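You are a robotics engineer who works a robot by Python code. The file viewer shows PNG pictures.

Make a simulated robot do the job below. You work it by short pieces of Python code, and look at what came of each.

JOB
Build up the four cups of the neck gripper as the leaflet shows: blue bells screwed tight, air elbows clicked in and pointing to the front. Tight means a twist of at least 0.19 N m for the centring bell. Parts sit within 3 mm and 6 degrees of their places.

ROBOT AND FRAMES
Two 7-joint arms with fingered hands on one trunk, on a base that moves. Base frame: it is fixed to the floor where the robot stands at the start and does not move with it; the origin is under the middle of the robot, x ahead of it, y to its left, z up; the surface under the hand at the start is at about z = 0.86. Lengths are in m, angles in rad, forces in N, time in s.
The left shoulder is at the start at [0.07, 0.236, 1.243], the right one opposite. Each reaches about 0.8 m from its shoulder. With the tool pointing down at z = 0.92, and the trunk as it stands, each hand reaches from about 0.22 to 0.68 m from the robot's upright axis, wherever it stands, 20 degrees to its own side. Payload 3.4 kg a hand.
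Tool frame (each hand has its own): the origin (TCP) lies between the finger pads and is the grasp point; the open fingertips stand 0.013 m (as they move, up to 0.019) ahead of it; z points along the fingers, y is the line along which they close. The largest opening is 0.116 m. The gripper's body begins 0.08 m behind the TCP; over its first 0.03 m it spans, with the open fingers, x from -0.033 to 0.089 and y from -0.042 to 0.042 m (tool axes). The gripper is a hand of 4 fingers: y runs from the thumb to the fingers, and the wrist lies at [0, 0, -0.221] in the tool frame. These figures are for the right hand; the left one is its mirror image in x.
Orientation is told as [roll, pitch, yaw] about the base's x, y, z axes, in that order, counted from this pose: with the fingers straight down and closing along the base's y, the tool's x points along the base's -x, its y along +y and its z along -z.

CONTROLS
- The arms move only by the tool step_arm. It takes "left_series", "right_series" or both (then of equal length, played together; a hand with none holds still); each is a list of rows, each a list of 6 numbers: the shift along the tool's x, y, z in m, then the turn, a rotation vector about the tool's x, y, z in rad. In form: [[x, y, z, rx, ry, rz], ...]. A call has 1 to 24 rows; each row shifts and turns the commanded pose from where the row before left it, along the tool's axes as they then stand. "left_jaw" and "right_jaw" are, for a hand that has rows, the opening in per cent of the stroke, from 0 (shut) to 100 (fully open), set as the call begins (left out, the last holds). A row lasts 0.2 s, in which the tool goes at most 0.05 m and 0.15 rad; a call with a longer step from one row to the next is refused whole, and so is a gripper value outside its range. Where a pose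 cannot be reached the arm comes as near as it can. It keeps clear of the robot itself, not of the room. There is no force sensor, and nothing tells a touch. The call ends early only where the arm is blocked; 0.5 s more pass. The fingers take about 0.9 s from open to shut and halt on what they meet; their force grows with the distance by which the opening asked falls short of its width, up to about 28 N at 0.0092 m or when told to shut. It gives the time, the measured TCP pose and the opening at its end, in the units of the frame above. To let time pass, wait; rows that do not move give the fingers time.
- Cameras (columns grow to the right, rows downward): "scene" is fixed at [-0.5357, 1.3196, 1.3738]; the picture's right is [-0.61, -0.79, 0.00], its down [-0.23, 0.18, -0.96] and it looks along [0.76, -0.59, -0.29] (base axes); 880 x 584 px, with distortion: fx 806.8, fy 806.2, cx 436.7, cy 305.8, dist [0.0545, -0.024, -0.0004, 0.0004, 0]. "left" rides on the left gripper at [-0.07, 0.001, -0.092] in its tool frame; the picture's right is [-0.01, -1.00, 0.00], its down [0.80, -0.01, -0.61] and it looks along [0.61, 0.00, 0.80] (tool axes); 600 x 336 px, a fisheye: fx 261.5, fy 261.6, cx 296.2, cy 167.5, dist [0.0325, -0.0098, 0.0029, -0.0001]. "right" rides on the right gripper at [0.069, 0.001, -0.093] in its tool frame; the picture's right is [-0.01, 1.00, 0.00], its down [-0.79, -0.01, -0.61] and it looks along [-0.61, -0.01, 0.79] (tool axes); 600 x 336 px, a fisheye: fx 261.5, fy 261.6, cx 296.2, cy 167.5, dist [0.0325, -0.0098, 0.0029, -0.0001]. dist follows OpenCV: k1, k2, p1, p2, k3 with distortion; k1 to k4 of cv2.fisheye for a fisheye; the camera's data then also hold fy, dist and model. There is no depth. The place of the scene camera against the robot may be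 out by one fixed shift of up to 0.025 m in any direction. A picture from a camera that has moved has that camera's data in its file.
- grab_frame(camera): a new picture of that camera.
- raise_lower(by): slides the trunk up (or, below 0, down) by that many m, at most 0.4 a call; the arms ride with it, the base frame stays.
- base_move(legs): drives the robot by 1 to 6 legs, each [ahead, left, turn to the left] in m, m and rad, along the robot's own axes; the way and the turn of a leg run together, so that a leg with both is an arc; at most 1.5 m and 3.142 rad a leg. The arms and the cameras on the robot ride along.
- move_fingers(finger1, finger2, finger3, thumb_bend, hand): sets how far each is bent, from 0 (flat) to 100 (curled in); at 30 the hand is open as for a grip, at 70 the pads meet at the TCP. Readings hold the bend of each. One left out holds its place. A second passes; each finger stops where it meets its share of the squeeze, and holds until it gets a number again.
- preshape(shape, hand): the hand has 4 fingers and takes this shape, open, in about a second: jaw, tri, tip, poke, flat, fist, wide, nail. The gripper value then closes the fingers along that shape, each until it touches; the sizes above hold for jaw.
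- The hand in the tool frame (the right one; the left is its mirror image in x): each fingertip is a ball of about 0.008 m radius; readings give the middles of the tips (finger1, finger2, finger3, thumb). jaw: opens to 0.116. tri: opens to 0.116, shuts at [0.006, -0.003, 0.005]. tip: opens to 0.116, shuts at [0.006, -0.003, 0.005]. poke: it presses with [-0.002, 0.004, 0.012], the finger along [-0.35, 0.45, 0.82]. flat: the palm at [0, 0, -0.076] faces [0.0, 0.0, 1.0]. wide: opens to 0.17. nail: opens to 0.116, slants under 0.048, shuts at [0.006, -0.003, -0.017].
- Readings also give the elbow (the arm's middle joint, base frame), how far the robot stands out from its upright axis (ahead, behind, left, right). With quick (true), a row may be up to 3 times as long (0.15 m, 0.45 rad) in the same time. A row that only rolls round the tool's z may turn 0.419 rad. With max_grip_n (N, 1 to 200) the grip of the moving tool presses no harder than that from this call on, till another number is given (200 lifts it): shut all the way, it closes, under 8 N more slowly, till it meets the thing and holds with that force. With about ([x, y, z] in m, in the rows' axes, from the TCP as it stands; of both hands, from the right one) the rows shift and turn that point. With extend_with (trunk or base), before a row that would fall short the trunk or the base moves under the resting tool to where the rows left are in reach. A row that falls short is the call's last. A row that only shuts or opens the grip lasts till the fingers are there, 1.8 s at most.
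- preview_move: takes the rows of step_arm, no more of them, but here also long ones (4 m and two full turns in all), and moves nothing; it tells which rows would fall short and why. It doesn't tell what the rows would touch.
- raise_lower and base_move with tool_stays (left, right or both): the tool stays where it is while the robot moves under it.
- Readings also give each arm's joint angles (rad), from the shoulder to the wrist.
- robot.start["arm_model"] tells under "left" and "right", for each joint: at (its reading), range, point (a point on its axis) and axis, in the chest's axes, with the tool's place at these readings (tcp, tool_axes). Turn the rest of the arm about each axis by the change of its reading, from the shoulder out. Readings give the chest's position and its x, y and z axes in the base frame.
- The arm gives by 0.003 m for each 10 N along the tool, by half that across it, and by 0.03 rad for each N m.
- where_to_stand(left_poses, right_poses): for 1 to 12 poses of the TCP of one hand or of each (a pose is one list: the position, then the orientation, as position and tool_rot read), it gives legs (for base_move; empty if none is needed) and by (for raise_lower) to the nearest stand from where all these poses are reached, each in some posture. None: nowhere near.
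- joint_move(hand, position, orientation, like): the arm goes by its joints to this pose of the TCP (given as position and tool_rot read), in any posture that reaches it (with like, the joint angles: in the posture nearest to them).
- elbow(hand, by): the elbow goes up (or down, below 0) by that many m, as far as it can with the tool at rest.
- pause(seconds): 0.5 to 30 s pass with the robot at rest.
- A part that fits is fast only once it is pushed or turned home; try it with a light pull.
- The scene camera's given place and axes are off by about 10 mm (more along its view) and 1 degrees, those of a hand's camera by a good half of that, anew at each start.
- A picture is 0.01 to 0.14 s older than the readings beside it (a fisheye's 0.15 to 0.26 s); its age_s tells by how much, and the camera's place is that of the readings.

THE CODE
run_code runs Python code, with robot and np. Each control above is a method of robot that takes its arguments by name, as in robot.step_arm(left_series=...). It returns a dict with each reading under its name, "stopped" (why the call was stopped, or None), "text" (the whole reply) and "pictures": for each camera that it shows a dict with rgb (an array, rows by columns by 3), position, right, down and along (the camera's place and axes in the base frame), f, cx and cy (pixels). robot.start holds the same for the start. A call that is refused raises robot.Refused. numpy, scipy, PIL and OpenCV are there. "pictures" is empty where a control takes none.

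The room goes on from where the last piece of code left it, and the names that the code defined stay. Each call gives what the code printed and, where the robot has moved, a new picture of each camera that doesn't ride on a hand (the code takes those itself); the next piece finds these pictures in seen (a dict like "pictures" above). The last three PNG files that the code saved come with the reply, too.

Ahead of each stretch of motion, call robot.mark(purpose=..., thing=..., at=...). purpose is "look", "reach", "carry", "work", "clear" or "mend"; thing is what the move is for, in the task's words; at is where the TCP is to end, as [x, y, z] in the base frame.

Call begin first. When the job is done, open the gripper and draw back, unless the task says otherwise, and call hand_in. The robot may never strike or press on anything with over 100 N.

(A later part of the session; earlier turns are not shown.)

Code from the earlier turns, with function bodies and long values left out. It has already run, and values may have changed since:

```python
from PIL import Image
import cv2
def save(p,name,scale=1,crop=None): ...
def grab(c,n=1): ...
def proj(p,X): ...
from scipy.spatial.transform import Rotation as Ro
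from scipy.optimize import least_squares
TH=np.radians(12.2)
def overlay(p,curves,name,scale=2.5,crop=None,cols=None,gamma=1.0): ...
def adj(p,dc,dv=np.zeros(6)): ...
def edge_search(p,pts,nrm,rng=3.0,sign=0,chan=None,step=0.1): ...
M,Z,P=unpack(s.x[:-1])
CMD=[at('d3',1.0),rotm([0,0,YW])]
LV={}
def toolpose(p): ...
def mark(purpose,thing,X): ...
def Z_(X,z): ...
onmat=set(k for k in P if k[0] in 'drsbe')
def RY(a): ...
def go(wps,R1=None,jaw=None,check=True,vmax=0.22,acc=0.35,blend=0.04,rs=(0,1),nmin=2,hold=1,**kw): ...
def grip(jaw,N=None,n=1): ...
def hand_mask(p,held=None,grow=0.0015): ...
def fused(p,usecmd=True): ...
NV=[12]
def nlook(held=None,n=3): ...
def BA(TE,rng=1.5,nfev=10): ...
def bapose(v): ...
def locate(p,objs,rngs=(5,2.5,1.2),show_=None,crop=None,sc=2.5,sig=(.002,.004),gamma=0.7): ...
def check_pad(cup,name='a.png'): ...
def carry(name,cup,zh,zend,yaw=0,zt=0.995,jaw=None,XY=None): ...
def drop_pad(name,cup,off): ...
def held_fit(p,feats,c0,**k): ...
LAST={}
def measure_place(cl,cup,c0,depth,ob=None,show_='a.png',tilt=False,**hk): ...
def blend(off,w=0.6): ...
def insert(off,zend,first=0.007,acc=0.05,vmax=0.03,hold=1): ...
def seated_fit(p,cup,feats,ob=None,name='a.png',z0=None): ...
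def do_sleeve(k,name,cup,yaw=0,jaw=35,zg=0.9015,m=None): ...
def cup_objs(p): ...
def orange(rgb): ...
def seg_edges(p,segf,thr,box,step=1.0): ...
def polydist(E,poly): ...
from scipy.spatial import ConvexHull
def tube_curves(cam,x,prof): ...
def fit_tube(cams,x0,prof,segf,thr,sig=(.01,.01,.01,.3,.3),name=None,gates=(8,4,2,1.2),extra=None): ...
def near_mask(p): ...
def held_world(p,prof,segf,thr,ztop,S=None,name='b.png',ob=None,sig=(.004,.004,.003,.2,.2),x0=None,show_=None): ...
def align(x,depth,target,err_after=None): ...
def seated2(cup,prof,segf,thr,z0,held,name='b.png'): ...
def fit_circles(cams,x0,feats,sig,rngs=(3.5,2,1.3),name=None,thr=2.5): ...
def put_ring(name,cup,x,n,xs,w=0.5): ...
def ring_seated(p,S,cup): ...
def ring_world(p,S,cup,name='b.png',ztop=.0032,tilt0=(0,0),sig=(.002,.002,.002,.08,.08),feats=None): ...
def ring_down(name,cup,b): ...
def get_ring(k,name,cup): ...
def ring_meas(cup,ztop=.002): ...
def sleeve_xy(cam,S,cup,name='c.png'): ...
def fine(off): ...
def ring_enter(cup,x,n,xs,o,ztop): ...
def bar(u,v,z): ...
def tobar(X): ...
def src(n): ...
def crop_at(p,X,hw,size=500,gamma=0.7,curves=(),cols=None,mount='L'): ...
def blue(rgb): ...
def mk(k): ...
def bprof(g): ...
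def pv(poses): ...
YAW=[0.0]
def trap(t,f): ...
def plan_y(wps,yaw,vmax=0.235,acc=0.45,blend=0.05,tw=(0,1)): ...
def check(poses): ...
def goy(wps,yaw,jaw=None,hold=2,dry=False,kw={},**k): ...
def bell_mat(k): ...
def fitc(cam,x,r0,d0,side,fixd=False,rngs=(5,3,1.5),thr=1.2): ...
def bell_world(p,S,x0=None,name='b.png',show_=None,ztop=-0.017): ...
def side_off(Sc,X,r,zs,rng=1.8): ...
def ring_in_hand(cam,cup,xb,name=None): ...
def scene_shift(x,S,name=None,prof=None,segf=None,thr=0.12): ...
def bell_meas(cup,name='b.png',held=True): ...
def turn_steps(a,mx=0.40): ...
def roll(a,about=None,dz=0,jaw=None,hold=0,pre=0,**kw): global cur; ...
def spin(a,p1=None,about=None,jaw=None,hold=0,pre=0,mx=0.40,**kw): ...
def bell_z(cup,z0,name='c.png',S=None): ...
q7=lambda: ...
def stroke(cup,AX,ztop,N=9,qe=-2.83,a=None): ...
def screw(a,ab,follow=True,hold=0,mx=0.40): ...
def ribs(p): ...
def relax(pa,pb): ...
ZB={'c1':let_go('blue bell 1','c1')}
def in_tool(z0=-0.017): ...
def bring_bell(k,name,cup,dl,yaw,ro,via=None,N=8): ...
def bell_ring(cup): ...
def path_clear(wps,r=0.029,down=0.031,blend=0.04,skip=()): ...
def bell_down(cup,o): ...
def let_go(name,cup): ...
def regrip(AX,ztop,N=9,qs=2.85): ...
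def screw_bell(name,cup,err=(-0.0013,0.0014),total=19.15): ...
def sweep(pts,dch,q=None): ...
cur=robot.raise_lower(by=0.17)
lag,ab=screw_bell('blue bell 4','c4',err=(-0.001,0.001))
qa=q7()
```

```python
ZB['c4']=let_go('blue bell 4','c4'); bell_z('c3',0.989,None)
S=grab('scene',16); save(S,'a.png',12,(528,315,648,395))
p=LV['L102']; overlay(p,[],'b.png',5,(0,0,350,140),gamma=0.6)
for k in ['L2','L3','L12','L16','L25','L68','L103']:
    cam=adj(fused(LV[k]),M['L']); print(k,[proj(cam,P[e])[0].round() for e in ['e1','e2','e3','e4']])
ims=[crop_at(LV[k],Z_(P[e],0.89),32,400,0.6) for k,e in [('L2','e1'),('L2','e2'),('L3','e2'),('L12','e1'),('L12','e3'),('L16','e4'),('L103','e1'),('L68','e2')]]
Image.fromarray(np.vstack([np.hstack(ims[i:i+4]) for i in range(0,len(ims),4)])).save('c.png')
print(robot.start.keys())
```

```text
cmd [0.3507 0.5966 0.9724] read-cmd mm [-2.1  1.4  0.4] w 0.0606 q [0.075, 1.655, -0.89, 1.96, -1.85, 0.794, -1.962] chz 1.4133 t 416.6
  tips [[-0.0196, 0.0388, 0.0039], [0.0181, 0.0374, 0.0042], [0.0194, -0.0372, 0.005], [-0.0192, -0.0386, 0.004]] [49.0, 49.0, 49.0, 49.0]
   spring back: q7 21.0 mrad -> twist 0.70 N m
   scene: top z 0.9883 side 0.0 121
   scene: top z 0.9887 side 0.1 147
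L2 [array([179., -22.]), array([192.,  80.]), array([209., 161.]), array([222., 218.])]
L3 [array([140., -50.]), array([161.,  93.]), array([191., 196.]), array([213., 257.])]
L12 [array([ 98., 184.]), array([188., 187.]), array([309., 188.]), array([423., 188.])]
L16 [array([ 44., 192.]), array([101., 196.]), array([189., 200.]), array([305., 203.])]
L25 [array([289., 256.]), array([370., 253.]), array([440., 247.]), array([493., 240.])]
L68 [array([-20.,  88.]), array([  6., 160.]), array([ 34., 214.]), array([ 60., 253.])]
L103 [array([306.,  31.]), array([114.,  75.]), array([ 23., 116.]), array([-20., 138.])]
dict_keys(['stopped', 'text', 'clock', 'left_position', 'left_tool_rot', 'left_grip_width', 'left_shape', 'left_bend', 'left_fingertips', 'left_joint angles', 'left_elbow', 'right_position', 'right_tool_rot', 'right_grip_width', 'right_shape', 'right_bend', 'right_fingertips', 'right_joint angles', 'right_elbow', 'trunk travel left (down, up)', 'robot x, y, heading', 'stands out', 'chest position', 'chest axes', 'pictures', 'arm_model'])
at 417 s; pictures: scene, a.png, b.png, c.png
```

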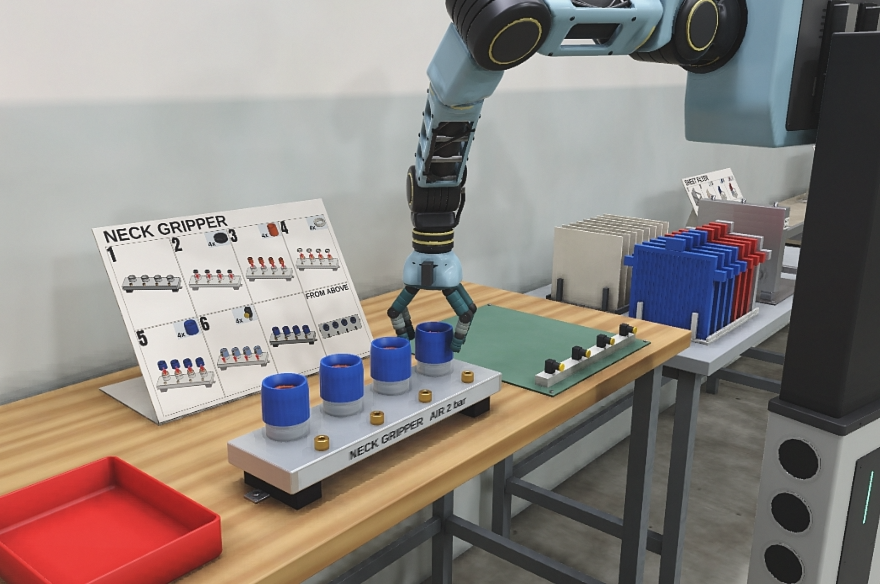

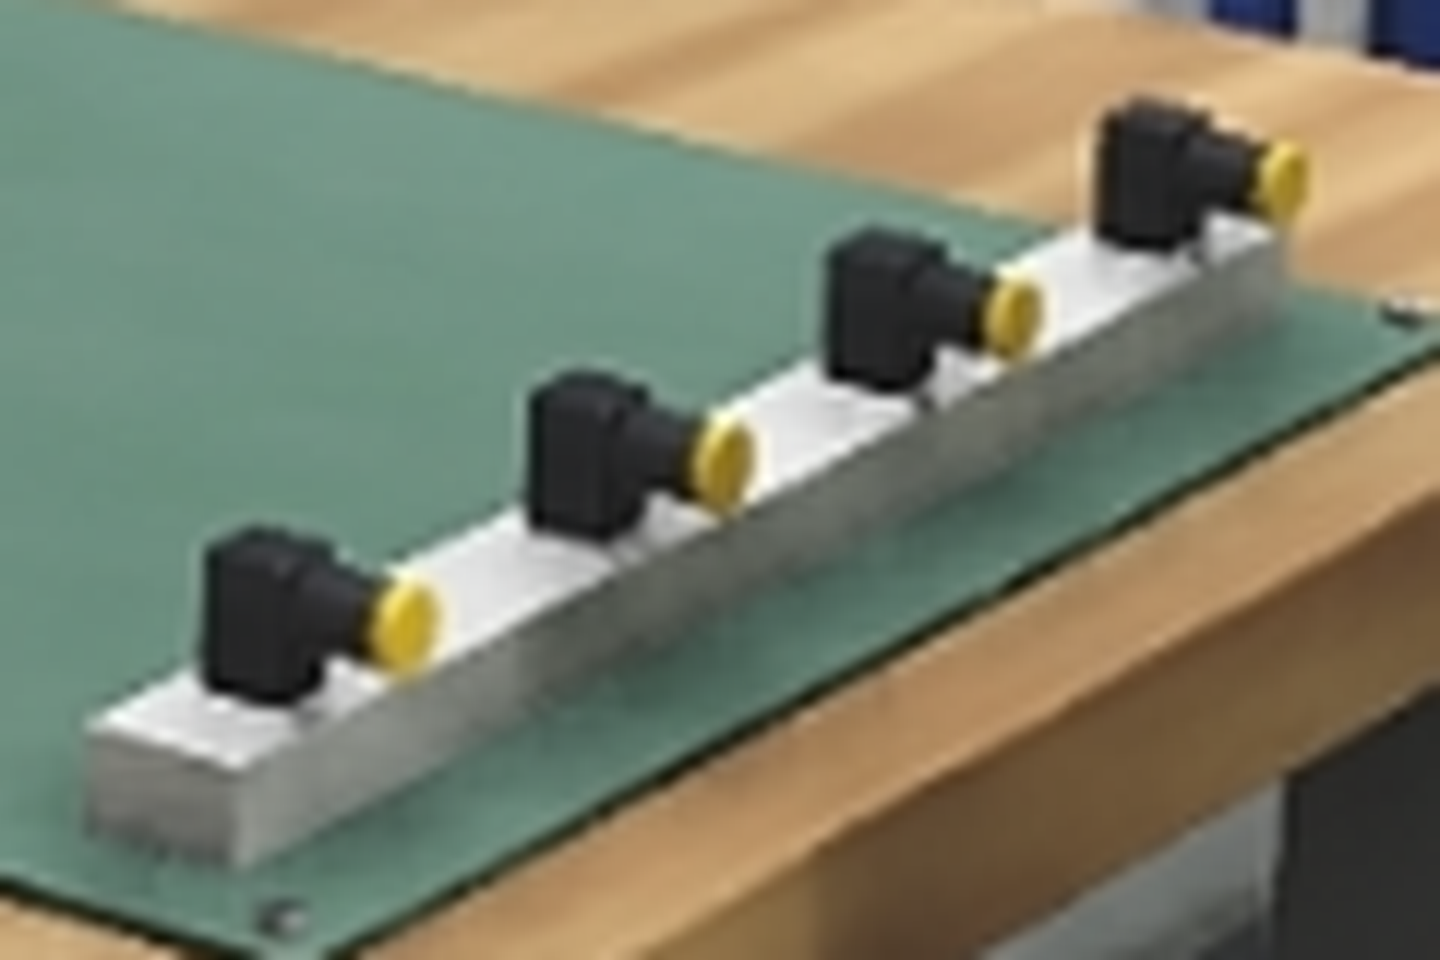

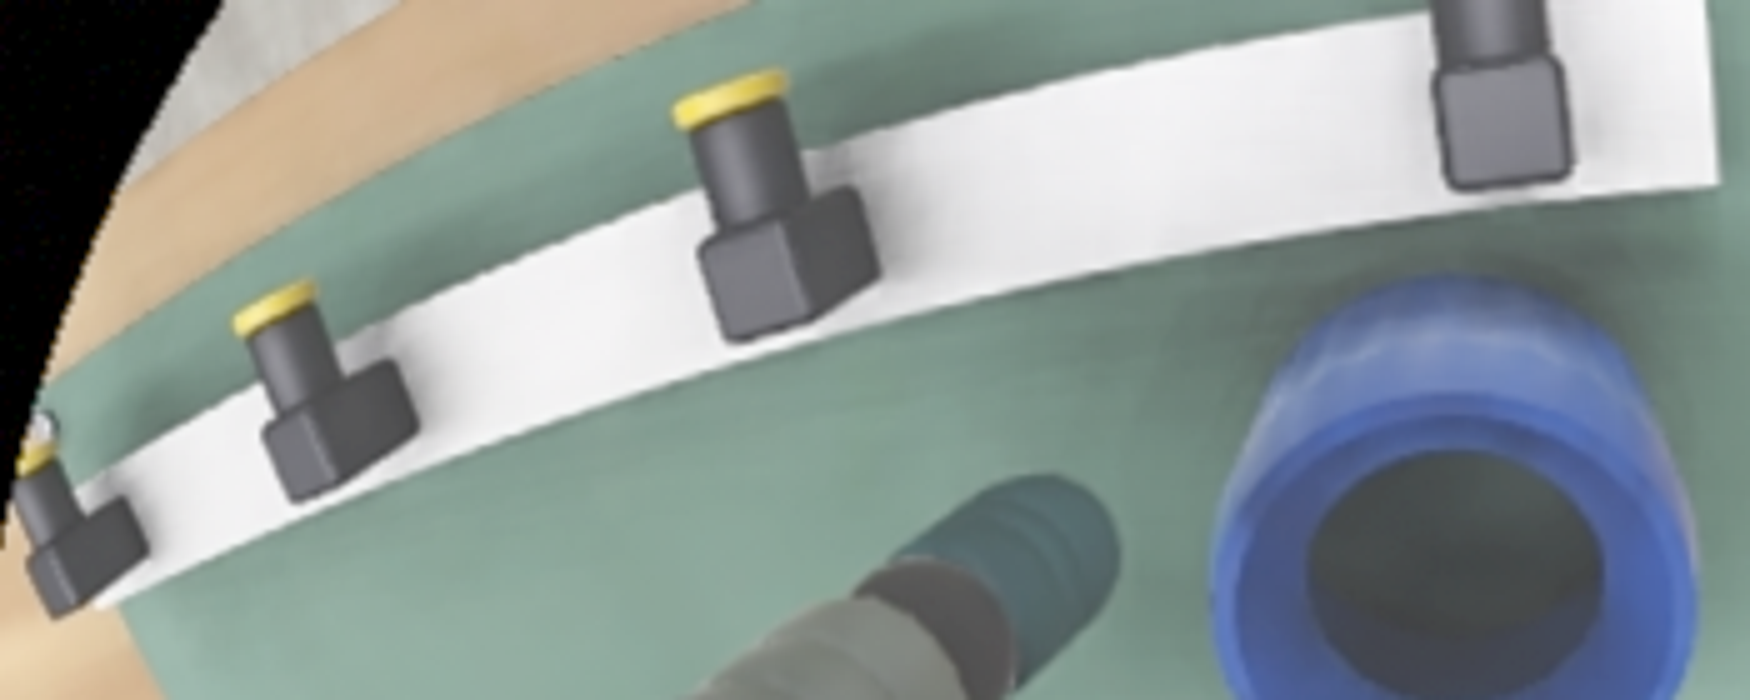

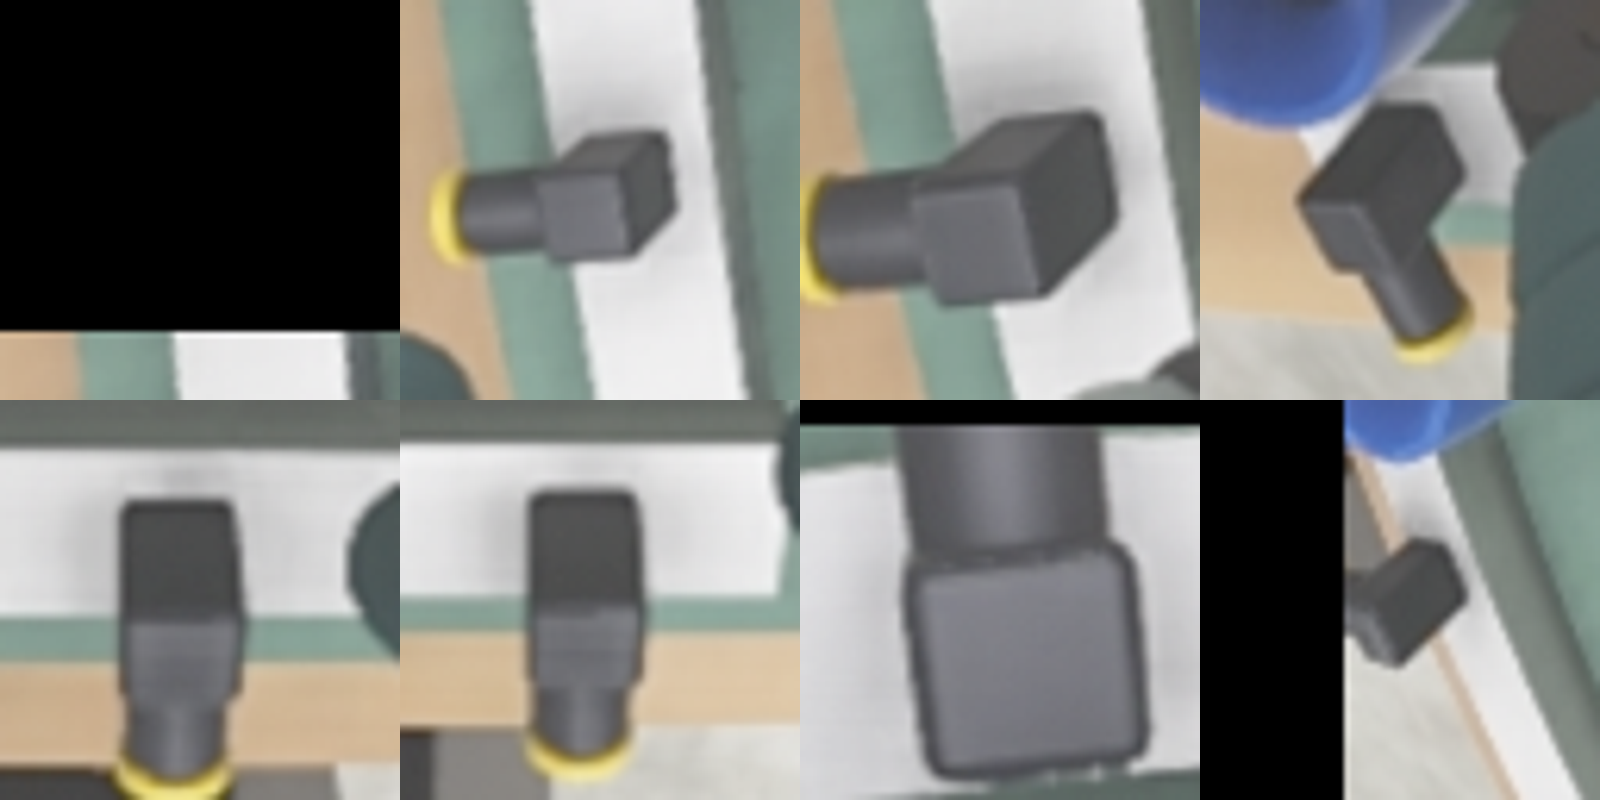

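```python
SPH=np.array([[np.cos(a)*np.cos(e),np.sin(a)*np.cos(e),np.sin(e)] for e in np.radians([0,30,60,90]) for a in np.radians([0,30,60,90])])
EG=dict(w=0.0135,h=0.021,rs=0.0055,zs=0.007,Ls=0.021,rc=0.0068,tc=0.003,bv=0.0012,rst=0.004,Lst=0.012)
def el_parts(g,stem=False):
    # elbow frame: origin top centre, x = back (+U), y = +V, z up
    b=g['bv']; box=np.vstack([np.array([sx*(g['w']/2-b),sy*(g['w']/2-b),-g['h']/2+sz*(g['h']/2-b)])+SPH*b*[sx,sy,sz] for sx in(-1,1) for sy in(-1,1) for sz in(-1,1)])
    a=np.linspace(0,2*np.pi,32,endpoint=False)
    cy=lambda x0,x1,r:np.vstack([np.c_[0*a-x,r*np.cos(a),r*np.sin(a)-g['zs']] for x in (x0,x1)])
    ps=[box,cy(g['w']/2,g['Ls'],g['rs']),cy(g['Ls'],g['Ls']+g['tc'],g['rc'])]
    if stem: ps.append(np.vstack([np.c_[g['rst']*np.cos(a),g['rst']*np.sin(a),0*a-z] for z in (g['h'],g['h']+g['Lst'])]))
    return ps
RT=Ro.from_rotvec([0,0,TH]).as_matrix()
def el_R(x): return RT@Ro.from_rotvec(x[3:6]).as_matrix()
def el_hulls(cam,x,g,stem=False):
    out=[]
    for pts in el_parts(g,stem):
        px=proj(cam,x[:3]+pts@el_R(x).T); out.append(px[ConvexHull(px).vertices])
    return out
def el_edges(cam,x,g,rng,stem=False,thr=3,parts=None):
    H=el_hulls(cam,x,g,stem); out=[]
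    for j,h in enumerate(H):
        if parts is not None and j not in parts: out.append(np.zeros((0,2))); continue
        hc=np.vstack([h,h[:1]]); s=np.r_[0,np.cumsum(np.linalg.norm(np.diff(hc,axis=0),axis=1))]; t=np.arange(0,s[-1],1.0 if cam['model']=='fisheye' else 0.7)
        q=np.c_[np.interp(t,s,hc[:,0]),np.interp(t,s,hc[:,1])]; _,nn=polydist(q,h); ok=np.ones(len(q),bool)
        for k,h2 in enumerate(H):
            if k!=j: ok&=polydist(q,h2)[0]>1.2
        ok&=(q[:,0]>3)&(q[:,1]>3)&(q[:,0]<cam['rgb'].shape[1]-4)&(q[:,1]<cam['rgb'].shape[0]-4)
        if 'mask' in cam: ij=np.round(q).astype(int); ok&=cam['mask'][ij[:,1].clip(0,cam['mask'].shape[0]-1),ij[:,0].clip(0,cam['mask'].shape[1]-1)]==0
        if not ok.any(): out.append(np.zeros((0,2))); continue
        E,st=edge_search(cam,q[ok],nn[ok],rng,chan=[-0.5,-0.3,0.8] if j==2 else None,sign=1 if j<2 else 0); out.append(E[st>thr])
    return out
def el_res(cam,x,g,Es,stem=False): return np.concatenate([polydist(E,h)[0] for E,h in zip(Es,el_hulls(cam,x,g,stem)) if len(E)]+[np.zeros(0)])
def el_show(cam,x,g,Es,stem=False,size=400,hw=None,gamma=0.6):
    H=el_hulls(cam,x,g,stem); al=np.vstack(H); c=(al.min(0)+al.max(0))/2; hw=hw or int((al.max(0)-al.min(0)).max()*0.65)+3
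    im=overlay(cam,[np.vstack(Es)],None,size/(2*hw),(int(c[0])-hw,int(c[1])-hw,int(c[0])+hw,int(c[1])+hw),cols=[(255,255,0)],gamma=gamma); sc=size/(2*hw)
    for h in H: cv2.polylines(im,[np.round((((h-[int(c[0])-hw,int(c[1])-hw])+.5)*sc-.5)*16).astype(np.int32)],True,(255,0,0),1,cv2.LINE_AA,4)
    return np.pad(im[:size,:size],((0,max(0,size-im.shape[0])),(0,max(0,size-im.shape[1])),(0,0)))
def sheet(ims,name,k=4):
    ims=list(ims)
    while len(ims)%k: ims.append(ims[0]*0)
    Image.fromarray(np.vstack([np.hstack(ims[i:i+k]) for i in range(0,len(ims),k)])).save(name)
def mkc(k):
    p=LV[k]; cam=adj(fused(p),M['L']); cam['mask']=hand_mask(dict(p),None,0.001); return cam
Sc=adj(S,M['S'])
EV=[('e1',mkc('L102')),('e2',mkc('L102')),('e3',mkc('L102')),('e1',mkc('L103')),('e2',mkc('L103')),('e2',mkc('L2')),('e2',mkc('L3')),('e1',mkc('L12')),('e3',mkc('L12')),('e4',mkc('L16')),('e3',mkc('L2')),('e2',mkc('L68'))]+[(e,Sc) for e in ['e1','e2','e3','e4']]
sheet([el_show(cam,np.r_[P[e][:2],0.900,0,0,0],EG,[np.zeros((0,2))]) for e,cam in EV],'a.png')
```

```text
at 417 s; pictures: a.png
```

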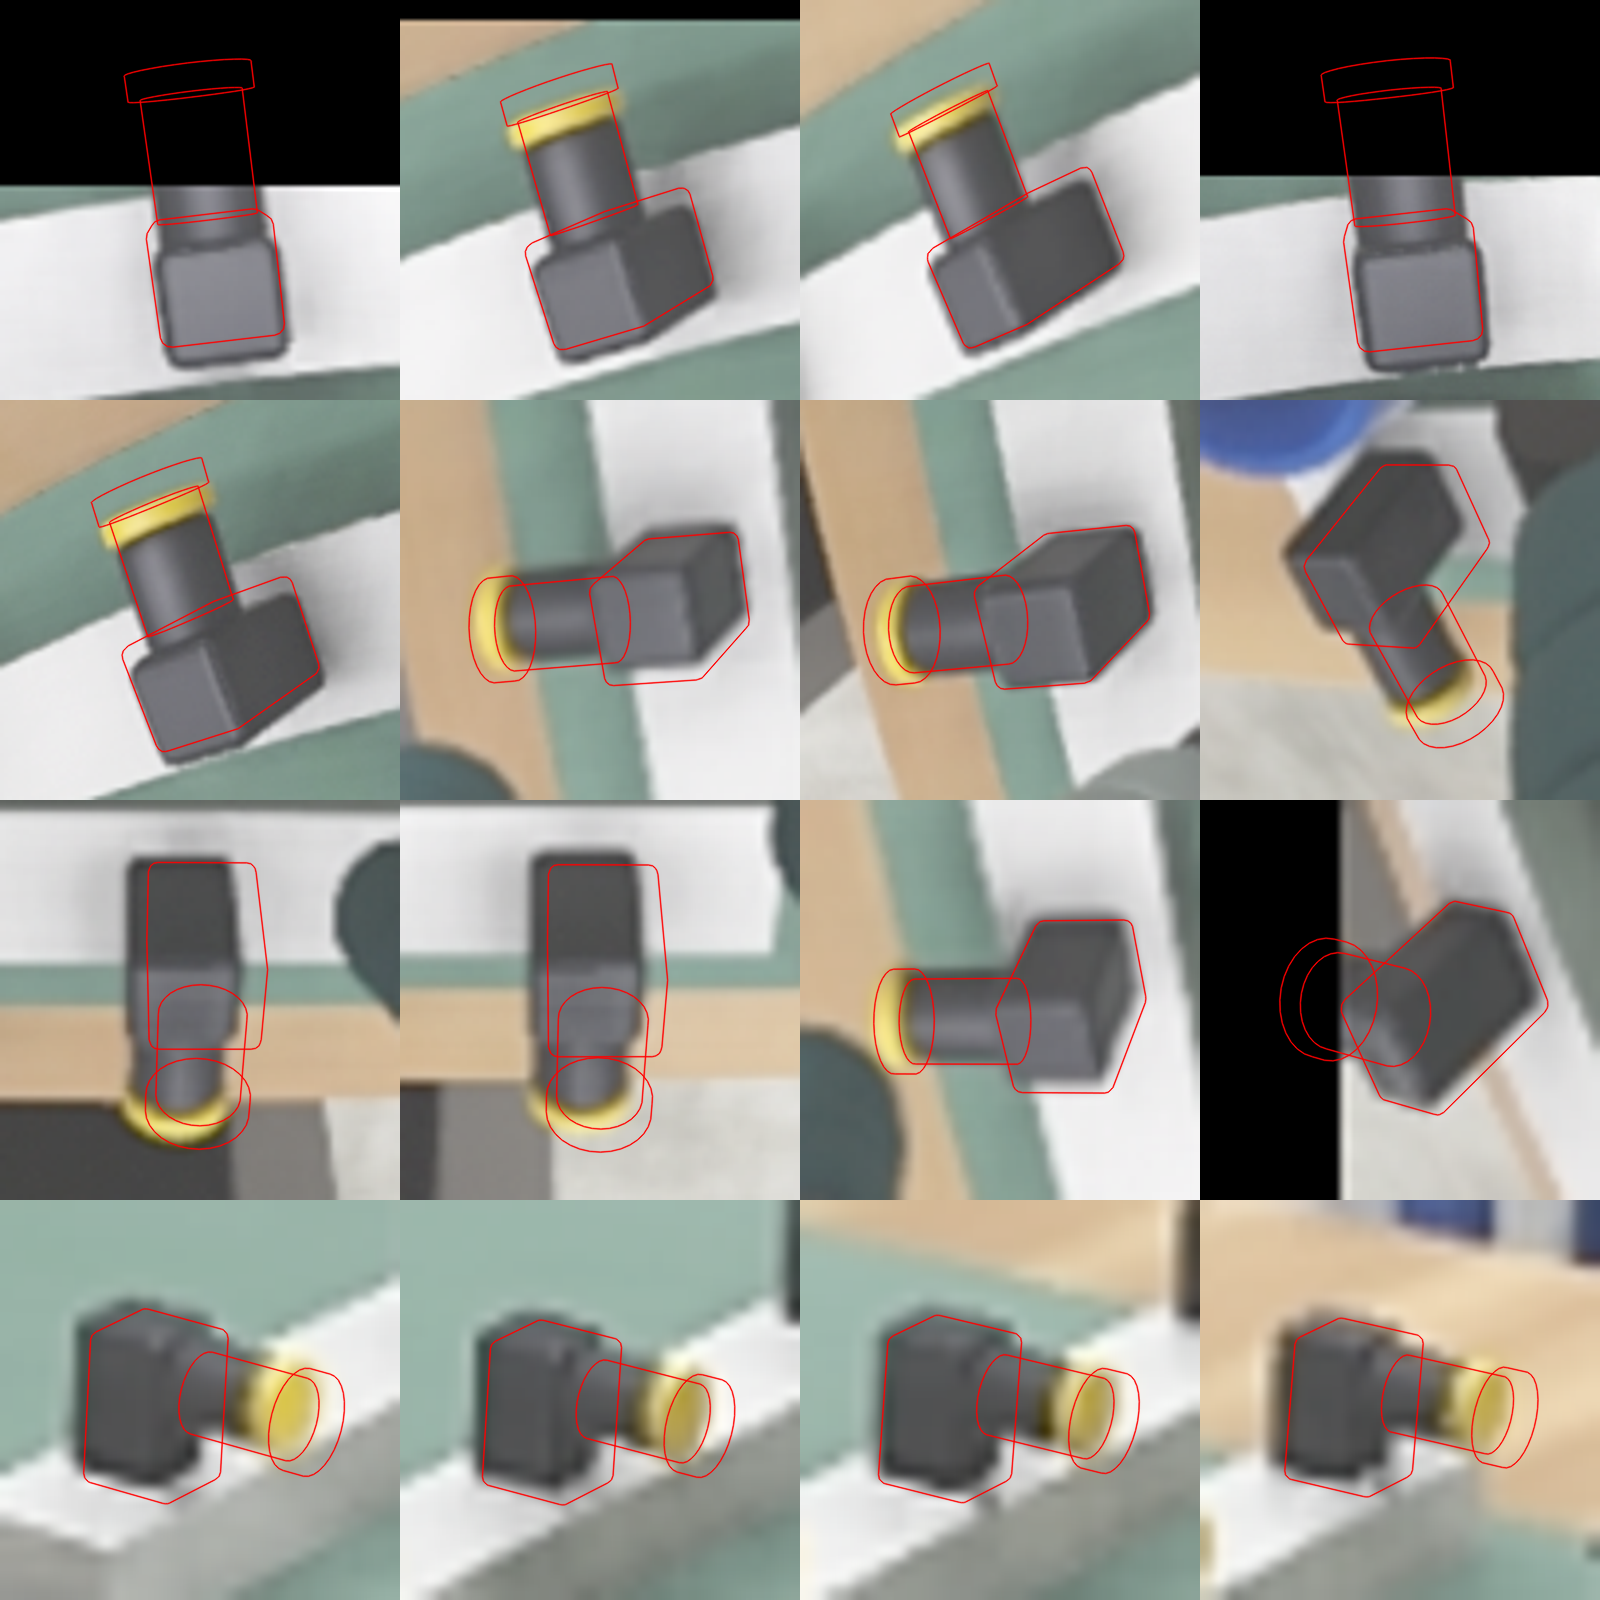

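```python
keys=['w','h','rs','zs','Ls','rc','tc']; en=['e1','e2','e3','e4']
v=np.r_[[0.013,0.0205,0.0054,0.0068,0.020,0.0066,0.003],0.9005,np.concatenate([np.r_[P[e][:2]+[0.001,0.002],0] for e in en]),np.zeros(3*len(EV))]
def unpack(v,i):
    g=dict(EG); g.update(zip(keys,v[:7])); j=en.index(EV[i][0]); o=v[20+3*i:23+3*i]
    return np.r_[v[8+3*j:10+3*j]+o[:2],v[7]+o[2],0,0,v[10+3*j]],g
from scipy.sparse import lil_matrix
for rng in (3,2,1.3,1.0):
    Es=[el_edges(cam,*unpack(v,i),rng*(1 if cam['model']=='fisheye' else 0.7)) for i,(e,cam) in enumerate(EV)]
    ns=[sum(len(E) for E in Ei) for Ei in Es]
    def f(v): return np.r_[np.concatenate([el_res(cam,*unpack(v,i),Es[i])/0.4 for i,(e,cam) in enumerate(EV)]),v[20:]/0.0006]
    sp=lil_matrix((sum(ns)+len(v)-20,len(v))); r_=0
    for i,n_ in enumerate(ns): sp[r_:r_+n_,:20]=1; sp[r_:r_+n_,20+3*i:23+3*i]=1; r_+=n_
    for i in range(len(v)-20): sp[r_+i,20+i]=1
    xs_=np.full(len(v),1e-3); xs_[[10,13,16,19]]=0.05
    ss=least_squares(f,v,loss='soft_l1',x_scale=xs_,jac_sparsity=sp,max_nfev=8); v=ss.x
print(dict(zip(keys,(v[:7]*1e3).round(2))),'top',v[7]); 
for j,e in enumerate(en): print(e,v[8+3*j:10+3*j].round(4),'uv',(v[8+3*j:10+3*j]@RT[:2,:2]).round(4),'yaw',np.degrees(v[10+3*j]).round(1))
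print((v[20:].reshape(-1,3)*1e3).round(1),np.median(np.abs(ss.fun))*.4)
sheet([el_show(cam,*unpack(v,i),Es[i]) for i,(e,cam) in enumerate(EV)],'a.png')
VE=v.copy(); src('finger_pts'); print(cur['text'])
```

```text
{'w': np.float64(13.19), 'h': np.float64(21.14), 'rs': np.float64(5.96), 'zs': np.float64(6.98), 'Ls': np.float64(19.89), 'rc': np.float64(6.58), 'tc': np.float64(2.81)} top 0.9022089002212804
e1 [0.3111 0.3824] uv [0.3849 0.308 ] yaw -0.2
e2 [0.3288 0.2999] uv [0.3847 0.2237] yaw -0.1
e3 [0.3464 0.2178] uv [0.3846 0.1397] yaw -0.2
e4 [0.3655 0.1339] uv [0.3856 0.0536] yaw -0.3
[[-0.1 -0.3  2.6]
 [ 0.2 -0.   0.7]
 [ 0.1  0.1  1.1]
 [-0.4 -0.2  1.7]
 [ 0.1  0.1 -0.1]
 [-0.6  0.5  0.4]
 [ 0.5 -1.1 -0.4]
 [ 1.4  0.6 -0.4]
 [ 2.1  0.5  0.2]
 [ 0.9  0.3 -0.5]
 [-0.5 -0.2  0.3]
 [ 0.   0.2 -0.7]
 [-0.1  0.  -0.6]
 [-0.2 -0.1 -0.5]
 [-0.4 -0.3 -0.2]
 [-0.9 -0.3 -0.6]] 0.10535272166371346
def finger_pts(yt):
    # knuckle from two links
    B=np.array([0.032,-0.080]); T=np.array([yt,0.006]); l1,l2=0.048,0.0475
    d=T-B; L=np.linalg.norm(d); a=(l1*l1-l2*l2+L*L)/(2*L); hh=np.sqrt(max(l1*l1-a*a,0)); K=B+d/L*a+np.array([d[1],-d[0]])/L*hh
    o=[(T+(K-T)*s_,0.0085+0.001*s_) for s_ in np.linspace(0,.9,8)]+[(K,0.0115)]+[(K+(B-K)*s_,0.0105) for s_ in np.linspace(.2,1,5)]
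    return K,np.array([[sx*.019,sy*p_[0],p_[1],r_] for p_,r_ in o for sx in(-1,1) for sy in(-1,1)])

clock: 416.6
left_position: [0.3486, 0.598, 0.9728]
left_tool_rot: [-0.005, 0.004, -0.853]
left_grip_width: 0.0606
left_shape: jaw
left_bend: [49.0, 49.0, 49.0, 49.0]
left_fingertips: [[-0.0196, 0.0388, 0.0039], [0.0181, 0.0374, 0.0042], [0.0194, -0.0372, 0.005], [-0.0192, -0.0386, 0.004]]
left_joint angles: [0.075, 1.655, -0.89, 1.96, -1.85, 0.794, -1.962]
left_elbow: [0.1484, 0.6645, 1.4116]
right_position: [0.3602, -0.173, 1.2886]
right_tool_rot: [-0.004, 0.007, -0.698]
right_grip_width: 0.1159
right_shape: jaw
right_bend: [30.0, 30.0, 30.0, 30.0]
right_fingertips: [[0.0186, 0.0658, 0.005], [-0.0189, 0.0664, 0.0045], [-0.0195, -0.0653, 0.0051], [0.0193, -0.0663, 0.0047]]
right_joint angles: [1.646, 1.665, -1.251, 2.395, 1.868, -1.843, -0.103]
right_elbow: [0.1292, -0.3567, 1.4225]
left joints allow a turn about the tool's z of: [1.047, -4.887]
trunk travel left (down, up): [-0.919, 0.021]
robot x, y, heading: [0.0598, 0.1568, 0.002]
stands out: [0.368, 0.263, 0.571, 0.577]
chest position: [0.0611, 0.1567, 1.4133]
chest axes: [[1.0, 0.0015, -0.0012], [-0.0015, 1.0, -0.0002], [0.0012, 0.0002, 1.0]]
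at 417 s; pictures: a.png
```

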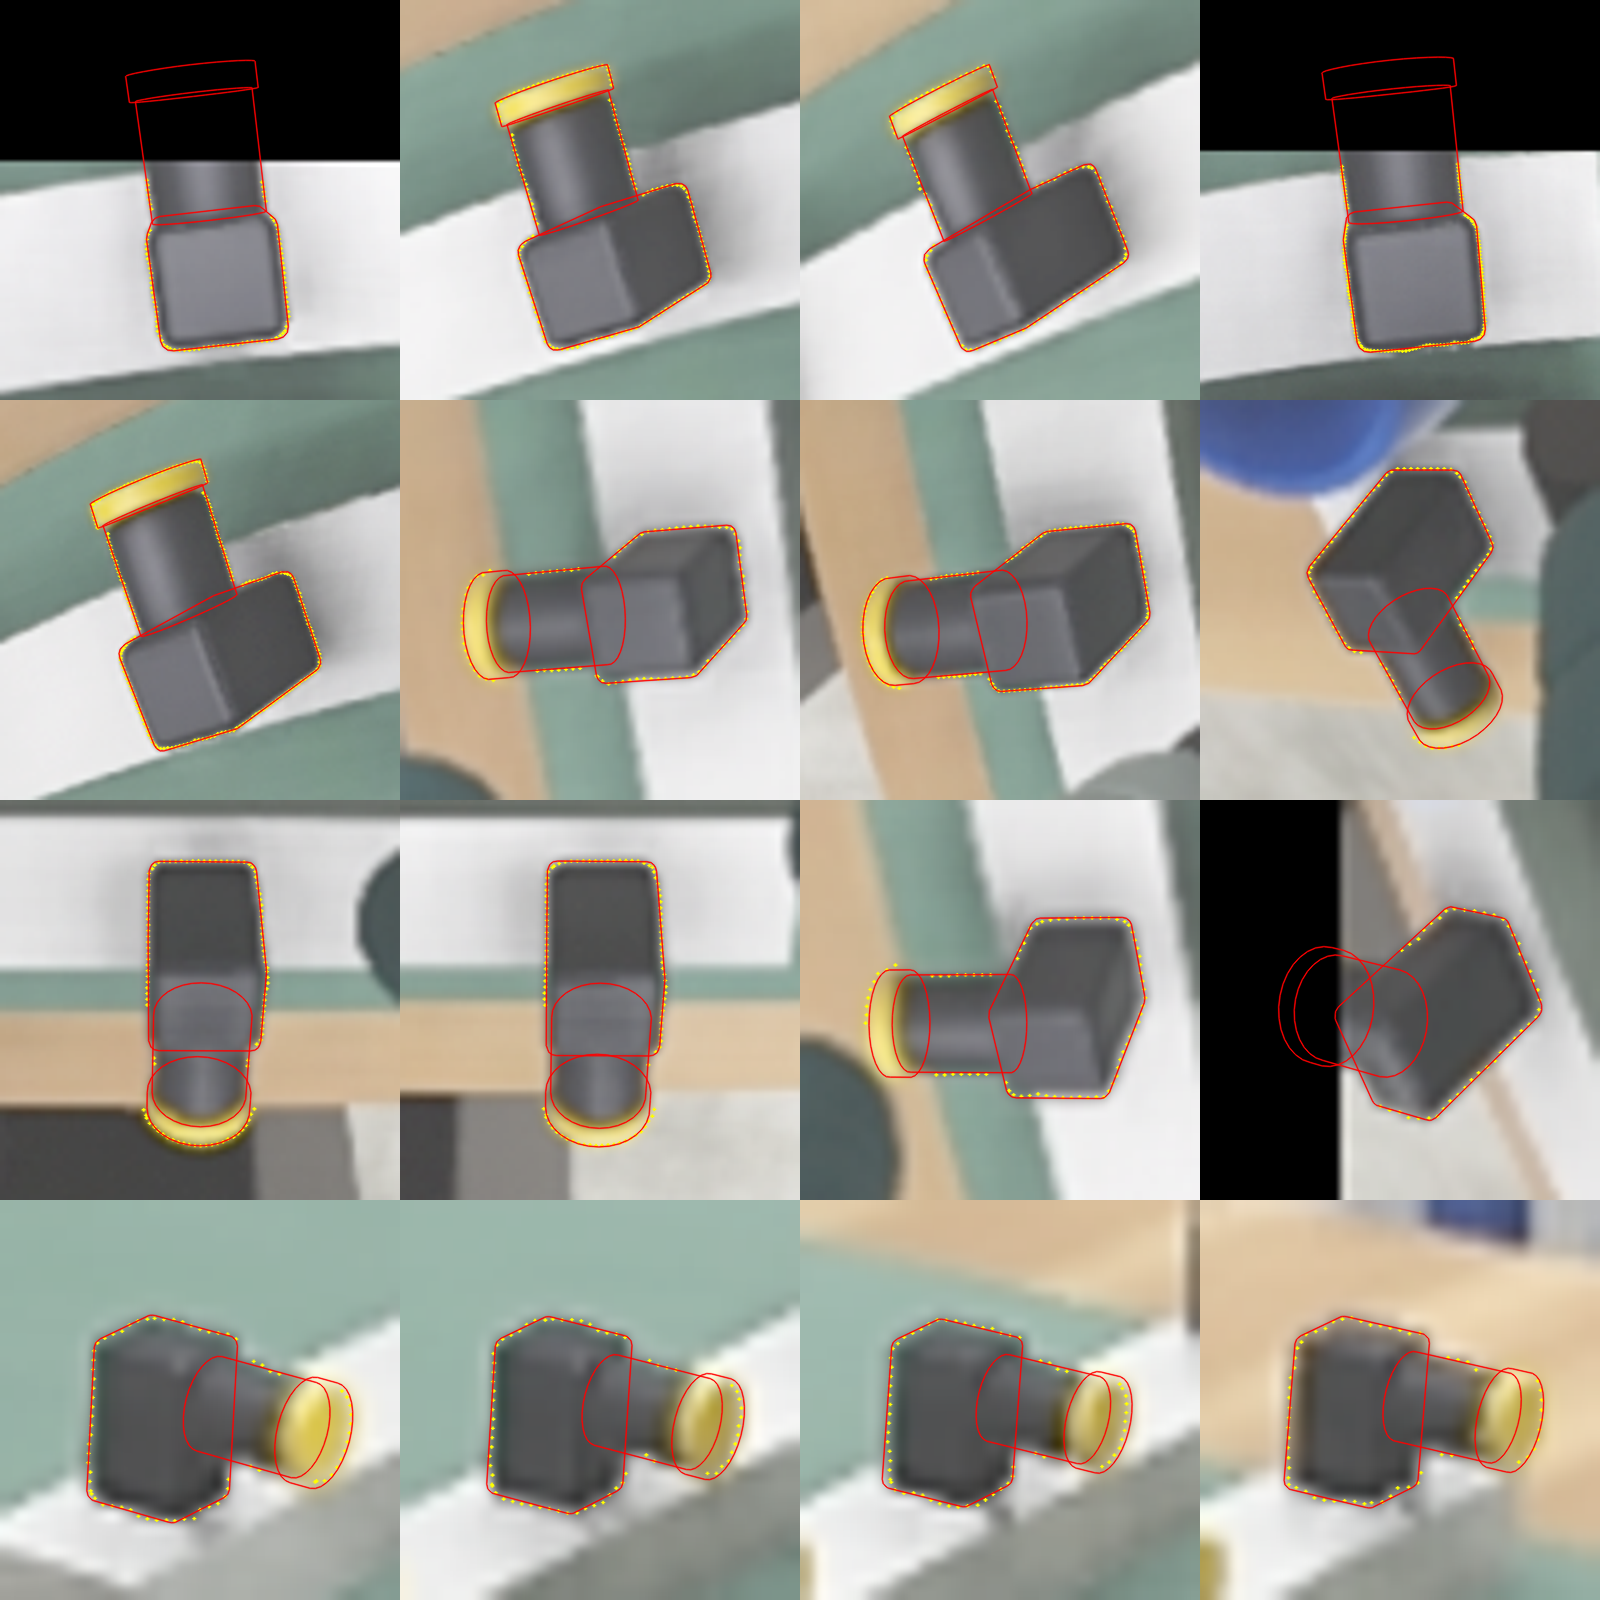

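```python
EG.update(zip(keys,VE[:7]))
for j,e in enumerate(en): P[e]=np.r_[VE[8+3*j:10+3*j],0.902]
PIN=np.array([-0.019,0,0.0045])   # pinch point in the tool frame
ERR=np.array([-0.001,0.001,0.0])
def tcp_for(X,z,yaw=0): return Z_(X-RY(yaw)@PIN-ERR,z)
def el_fit(cams,x0,sig,stem=False,rngs=(4,2,1.3),name='a.png',parts=None):
    x=np.array(x0,float)
    for rng in rngs:
        Es=[el_edges(cam,x,EG,rng*(1 if cam['model']=='fisheye' else 0.6),stem,parts=parts) for cam in cams]
        ss=least_squares(lambda x:np.r_[np.concatenate([el_res(cam,x,EG,E,stem)/0.4 for cam,E in zip(cams,Es)]),(x-x0)/np.array(sig)],x,loss='soft_l1',x_scale=[1e-3]*3+[.03]*3,max_nfev=12); x=ss.x
    if name: sheet([el_show(cam,x,EG,E,stem,700) for cam,E in zip(cams,Es)],name,len(cams))
    return x,([sum(len(a) for a in E) for E in Es],round(float(np.median(np.abs(ss.fun[:-6]))*0.4),2))
def el_rack(k):
    p=nlook(None,4); q=fused(p); cam=adj(q,M['L']); cam['mask']=hand_mask(dict(p),None,0.0008); tp,R=toolpose(q)
    x,i=el_fit([cam],np.r_[P[k],0,0,0],(.004,.004,.0007,.003,.003,.1),rngs=(6,3,1.5,1.2))
    d=x[:3]-(tp+R@PIN); print(p['name'],k,'seen-model',((x[:3]-P[k])*1e3).round(1),'seen-pinch',(d*1e3).round(1),'yaw',np.degrees(x[5]).round(1),i); return d,x,i
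mark('reach','air elbow 1',tcp_for(P['e1'],0.8985))
T=tcp_for(P['e1'],0.927)
goy([Z_(CMD[0],1.025),Z_(T,1.0),T],0,blend=0.035,tw=(0.1,1))
d,x,i=el_rack('e1'); save(LV['L%d'%(NV[0]-1)],'b.png',2.5)
```

```text
rows 13
cmd [0.2935 0.3774 0.927 ] read-cmd mm [-1.   1.5  3.2] w 0.0601 q [0.073, 1.103, -1.052, 2.229, -2.581, 1.262, -0.236] chz 1.4117 t 419.3
L110 e1 seen-model [ 1.4 -0.1  0.2] seen-pinch [  1.5  -0.2 -21.9] yaw -0.0 ([145], 0.11)
at 419 s; pictures: scene, a.png, b.png
```

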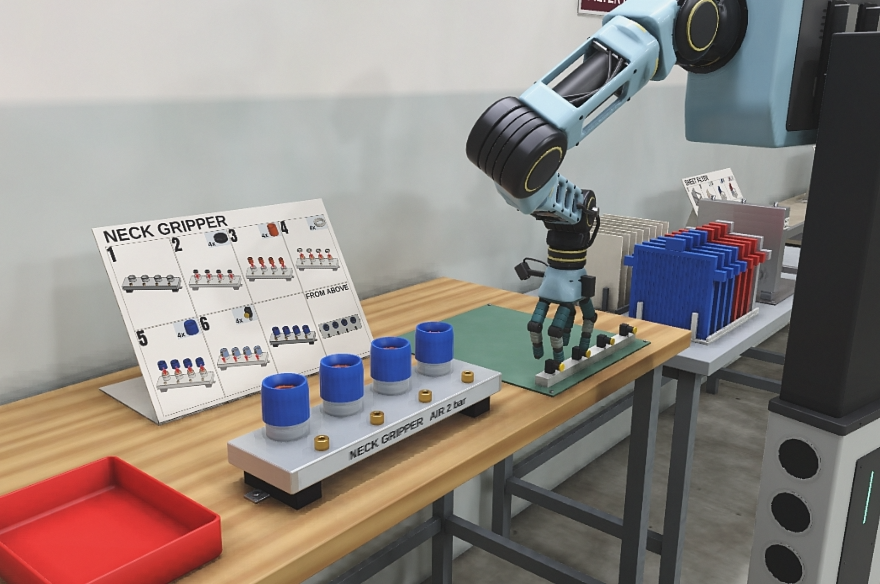

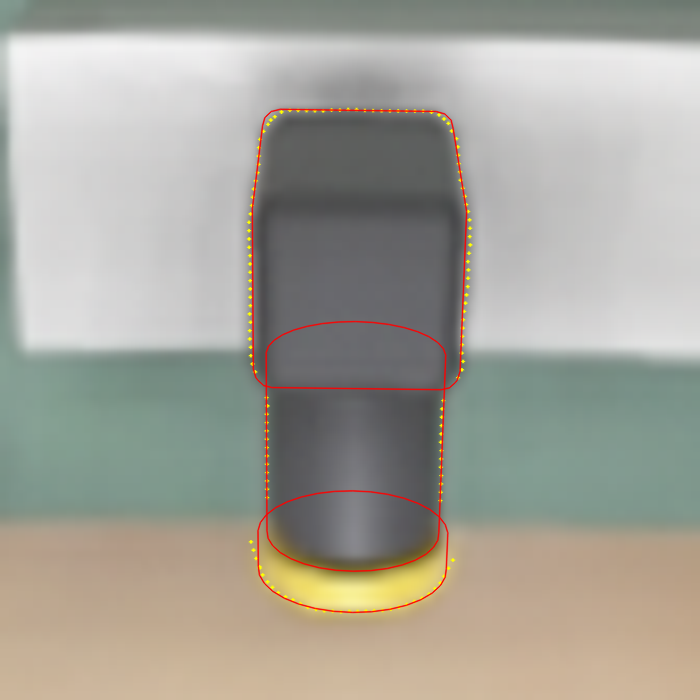

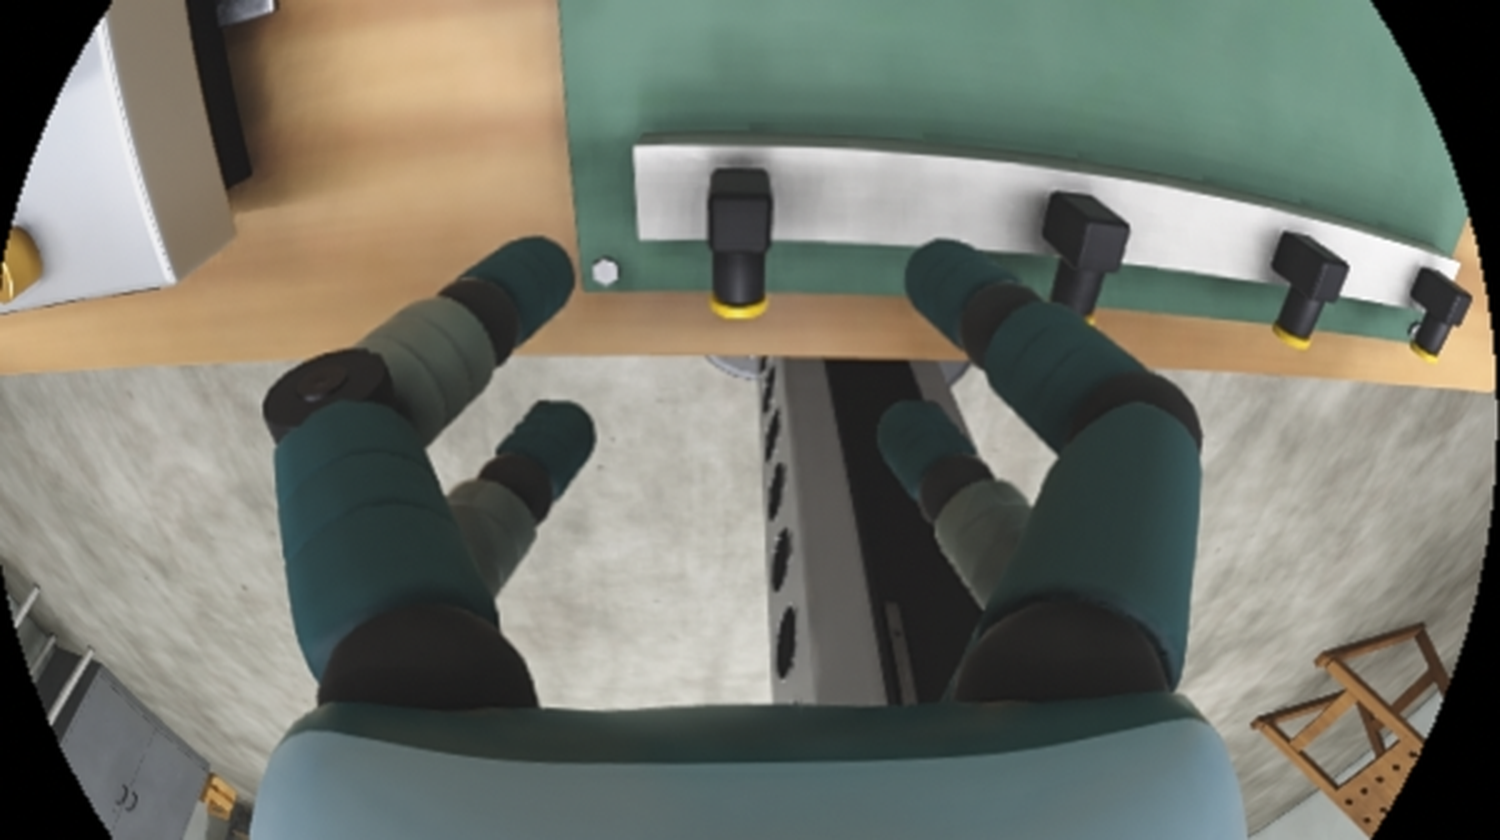

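```python
def el_intool(x0=None,name='a.png',stem=False,n=4):
    p=nlook(None,n); q=fused(p); cam=adj(q,M['L']); cam['mask']=hand_mask(dict(p),None,0.0003); tp,R=toolpose(q)
    if x0 is None: x0=np.r_[tp+R@(PIN+[0,0,-0.007]),0,0,np.radians(YAW[0])]
    x,i=el_fit([cam],x0,(.003,.003,.002,.05,.05,.1),stem=stem,rngs=(5,3,1.5,1.2),name=name)
    print(p['name'],'top-pinch in tool',((R.T@(x[:3]-tp)-PIN)*1e3).round(1),'rot deg',np.degrees(x[3:]).round(1),i); LAST['p']=p; return x
def el_take(k,d,N=8):
    tgt=CMD[0]+[d[0],d[1],d[2]-0.007]
    go([Z_(tgt,CMD[0][2]-0.012),tgt],acc=0.15,blend=0.01,hold=1,jaw=24)
    x=el_intool(name='c.png'); tp,R=toolpose(fused(LAST['p'])); o=R.T@(x[:3]-tp)-PIN
    assert abs(o[0])<0.0025 and abs(o[1])<0.003 and -0.010<o[2]<-0.004
    grip(0,N); onmat.discard(k); return el_intool()
x=el_take('e1',d); save(LAST['p'],'b.png',4,(150,20,450,240))
```

```text
cmd [0.295  0.3772 0.8981] read-cmd mm [-1.8 -0.3  1.8] w 0.0283 q [0.066, 1.037, -1.079, 2.119, -2.62, 1.213, -0.26] chz 1.4117 t 420.9
L111 top-pinch in tool [-1.5  1.6 -7.5] rot deg [-0.4  2.8 -0.1] ([179], 0.24)
cmd [0.295  0.3772 0.8981] read-cmd mm [-1.7 -0.3  1.8] w 0.0071 q [0.066, 1.037, -1.079, 2.121, -2.621, 1.213, -0.26] chz 1.4117 t 422.3
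  tips [[-0.0196, 0.0153, 0.0045], [0.0184, 0.0056, 0.005], [0.0191, -0.0093, 0.0048], [-0.0183, -0.0127, 0.0038]] [64.0, 71.0, 69.0, 66.0]
L112 top-pinch in tool [-0.5  2.  -7.7] rot deg [-1.9  0.  -0.9] ([119], 0.2)
at 422 s; pictures: scene, c.png, a.png, b.png
```

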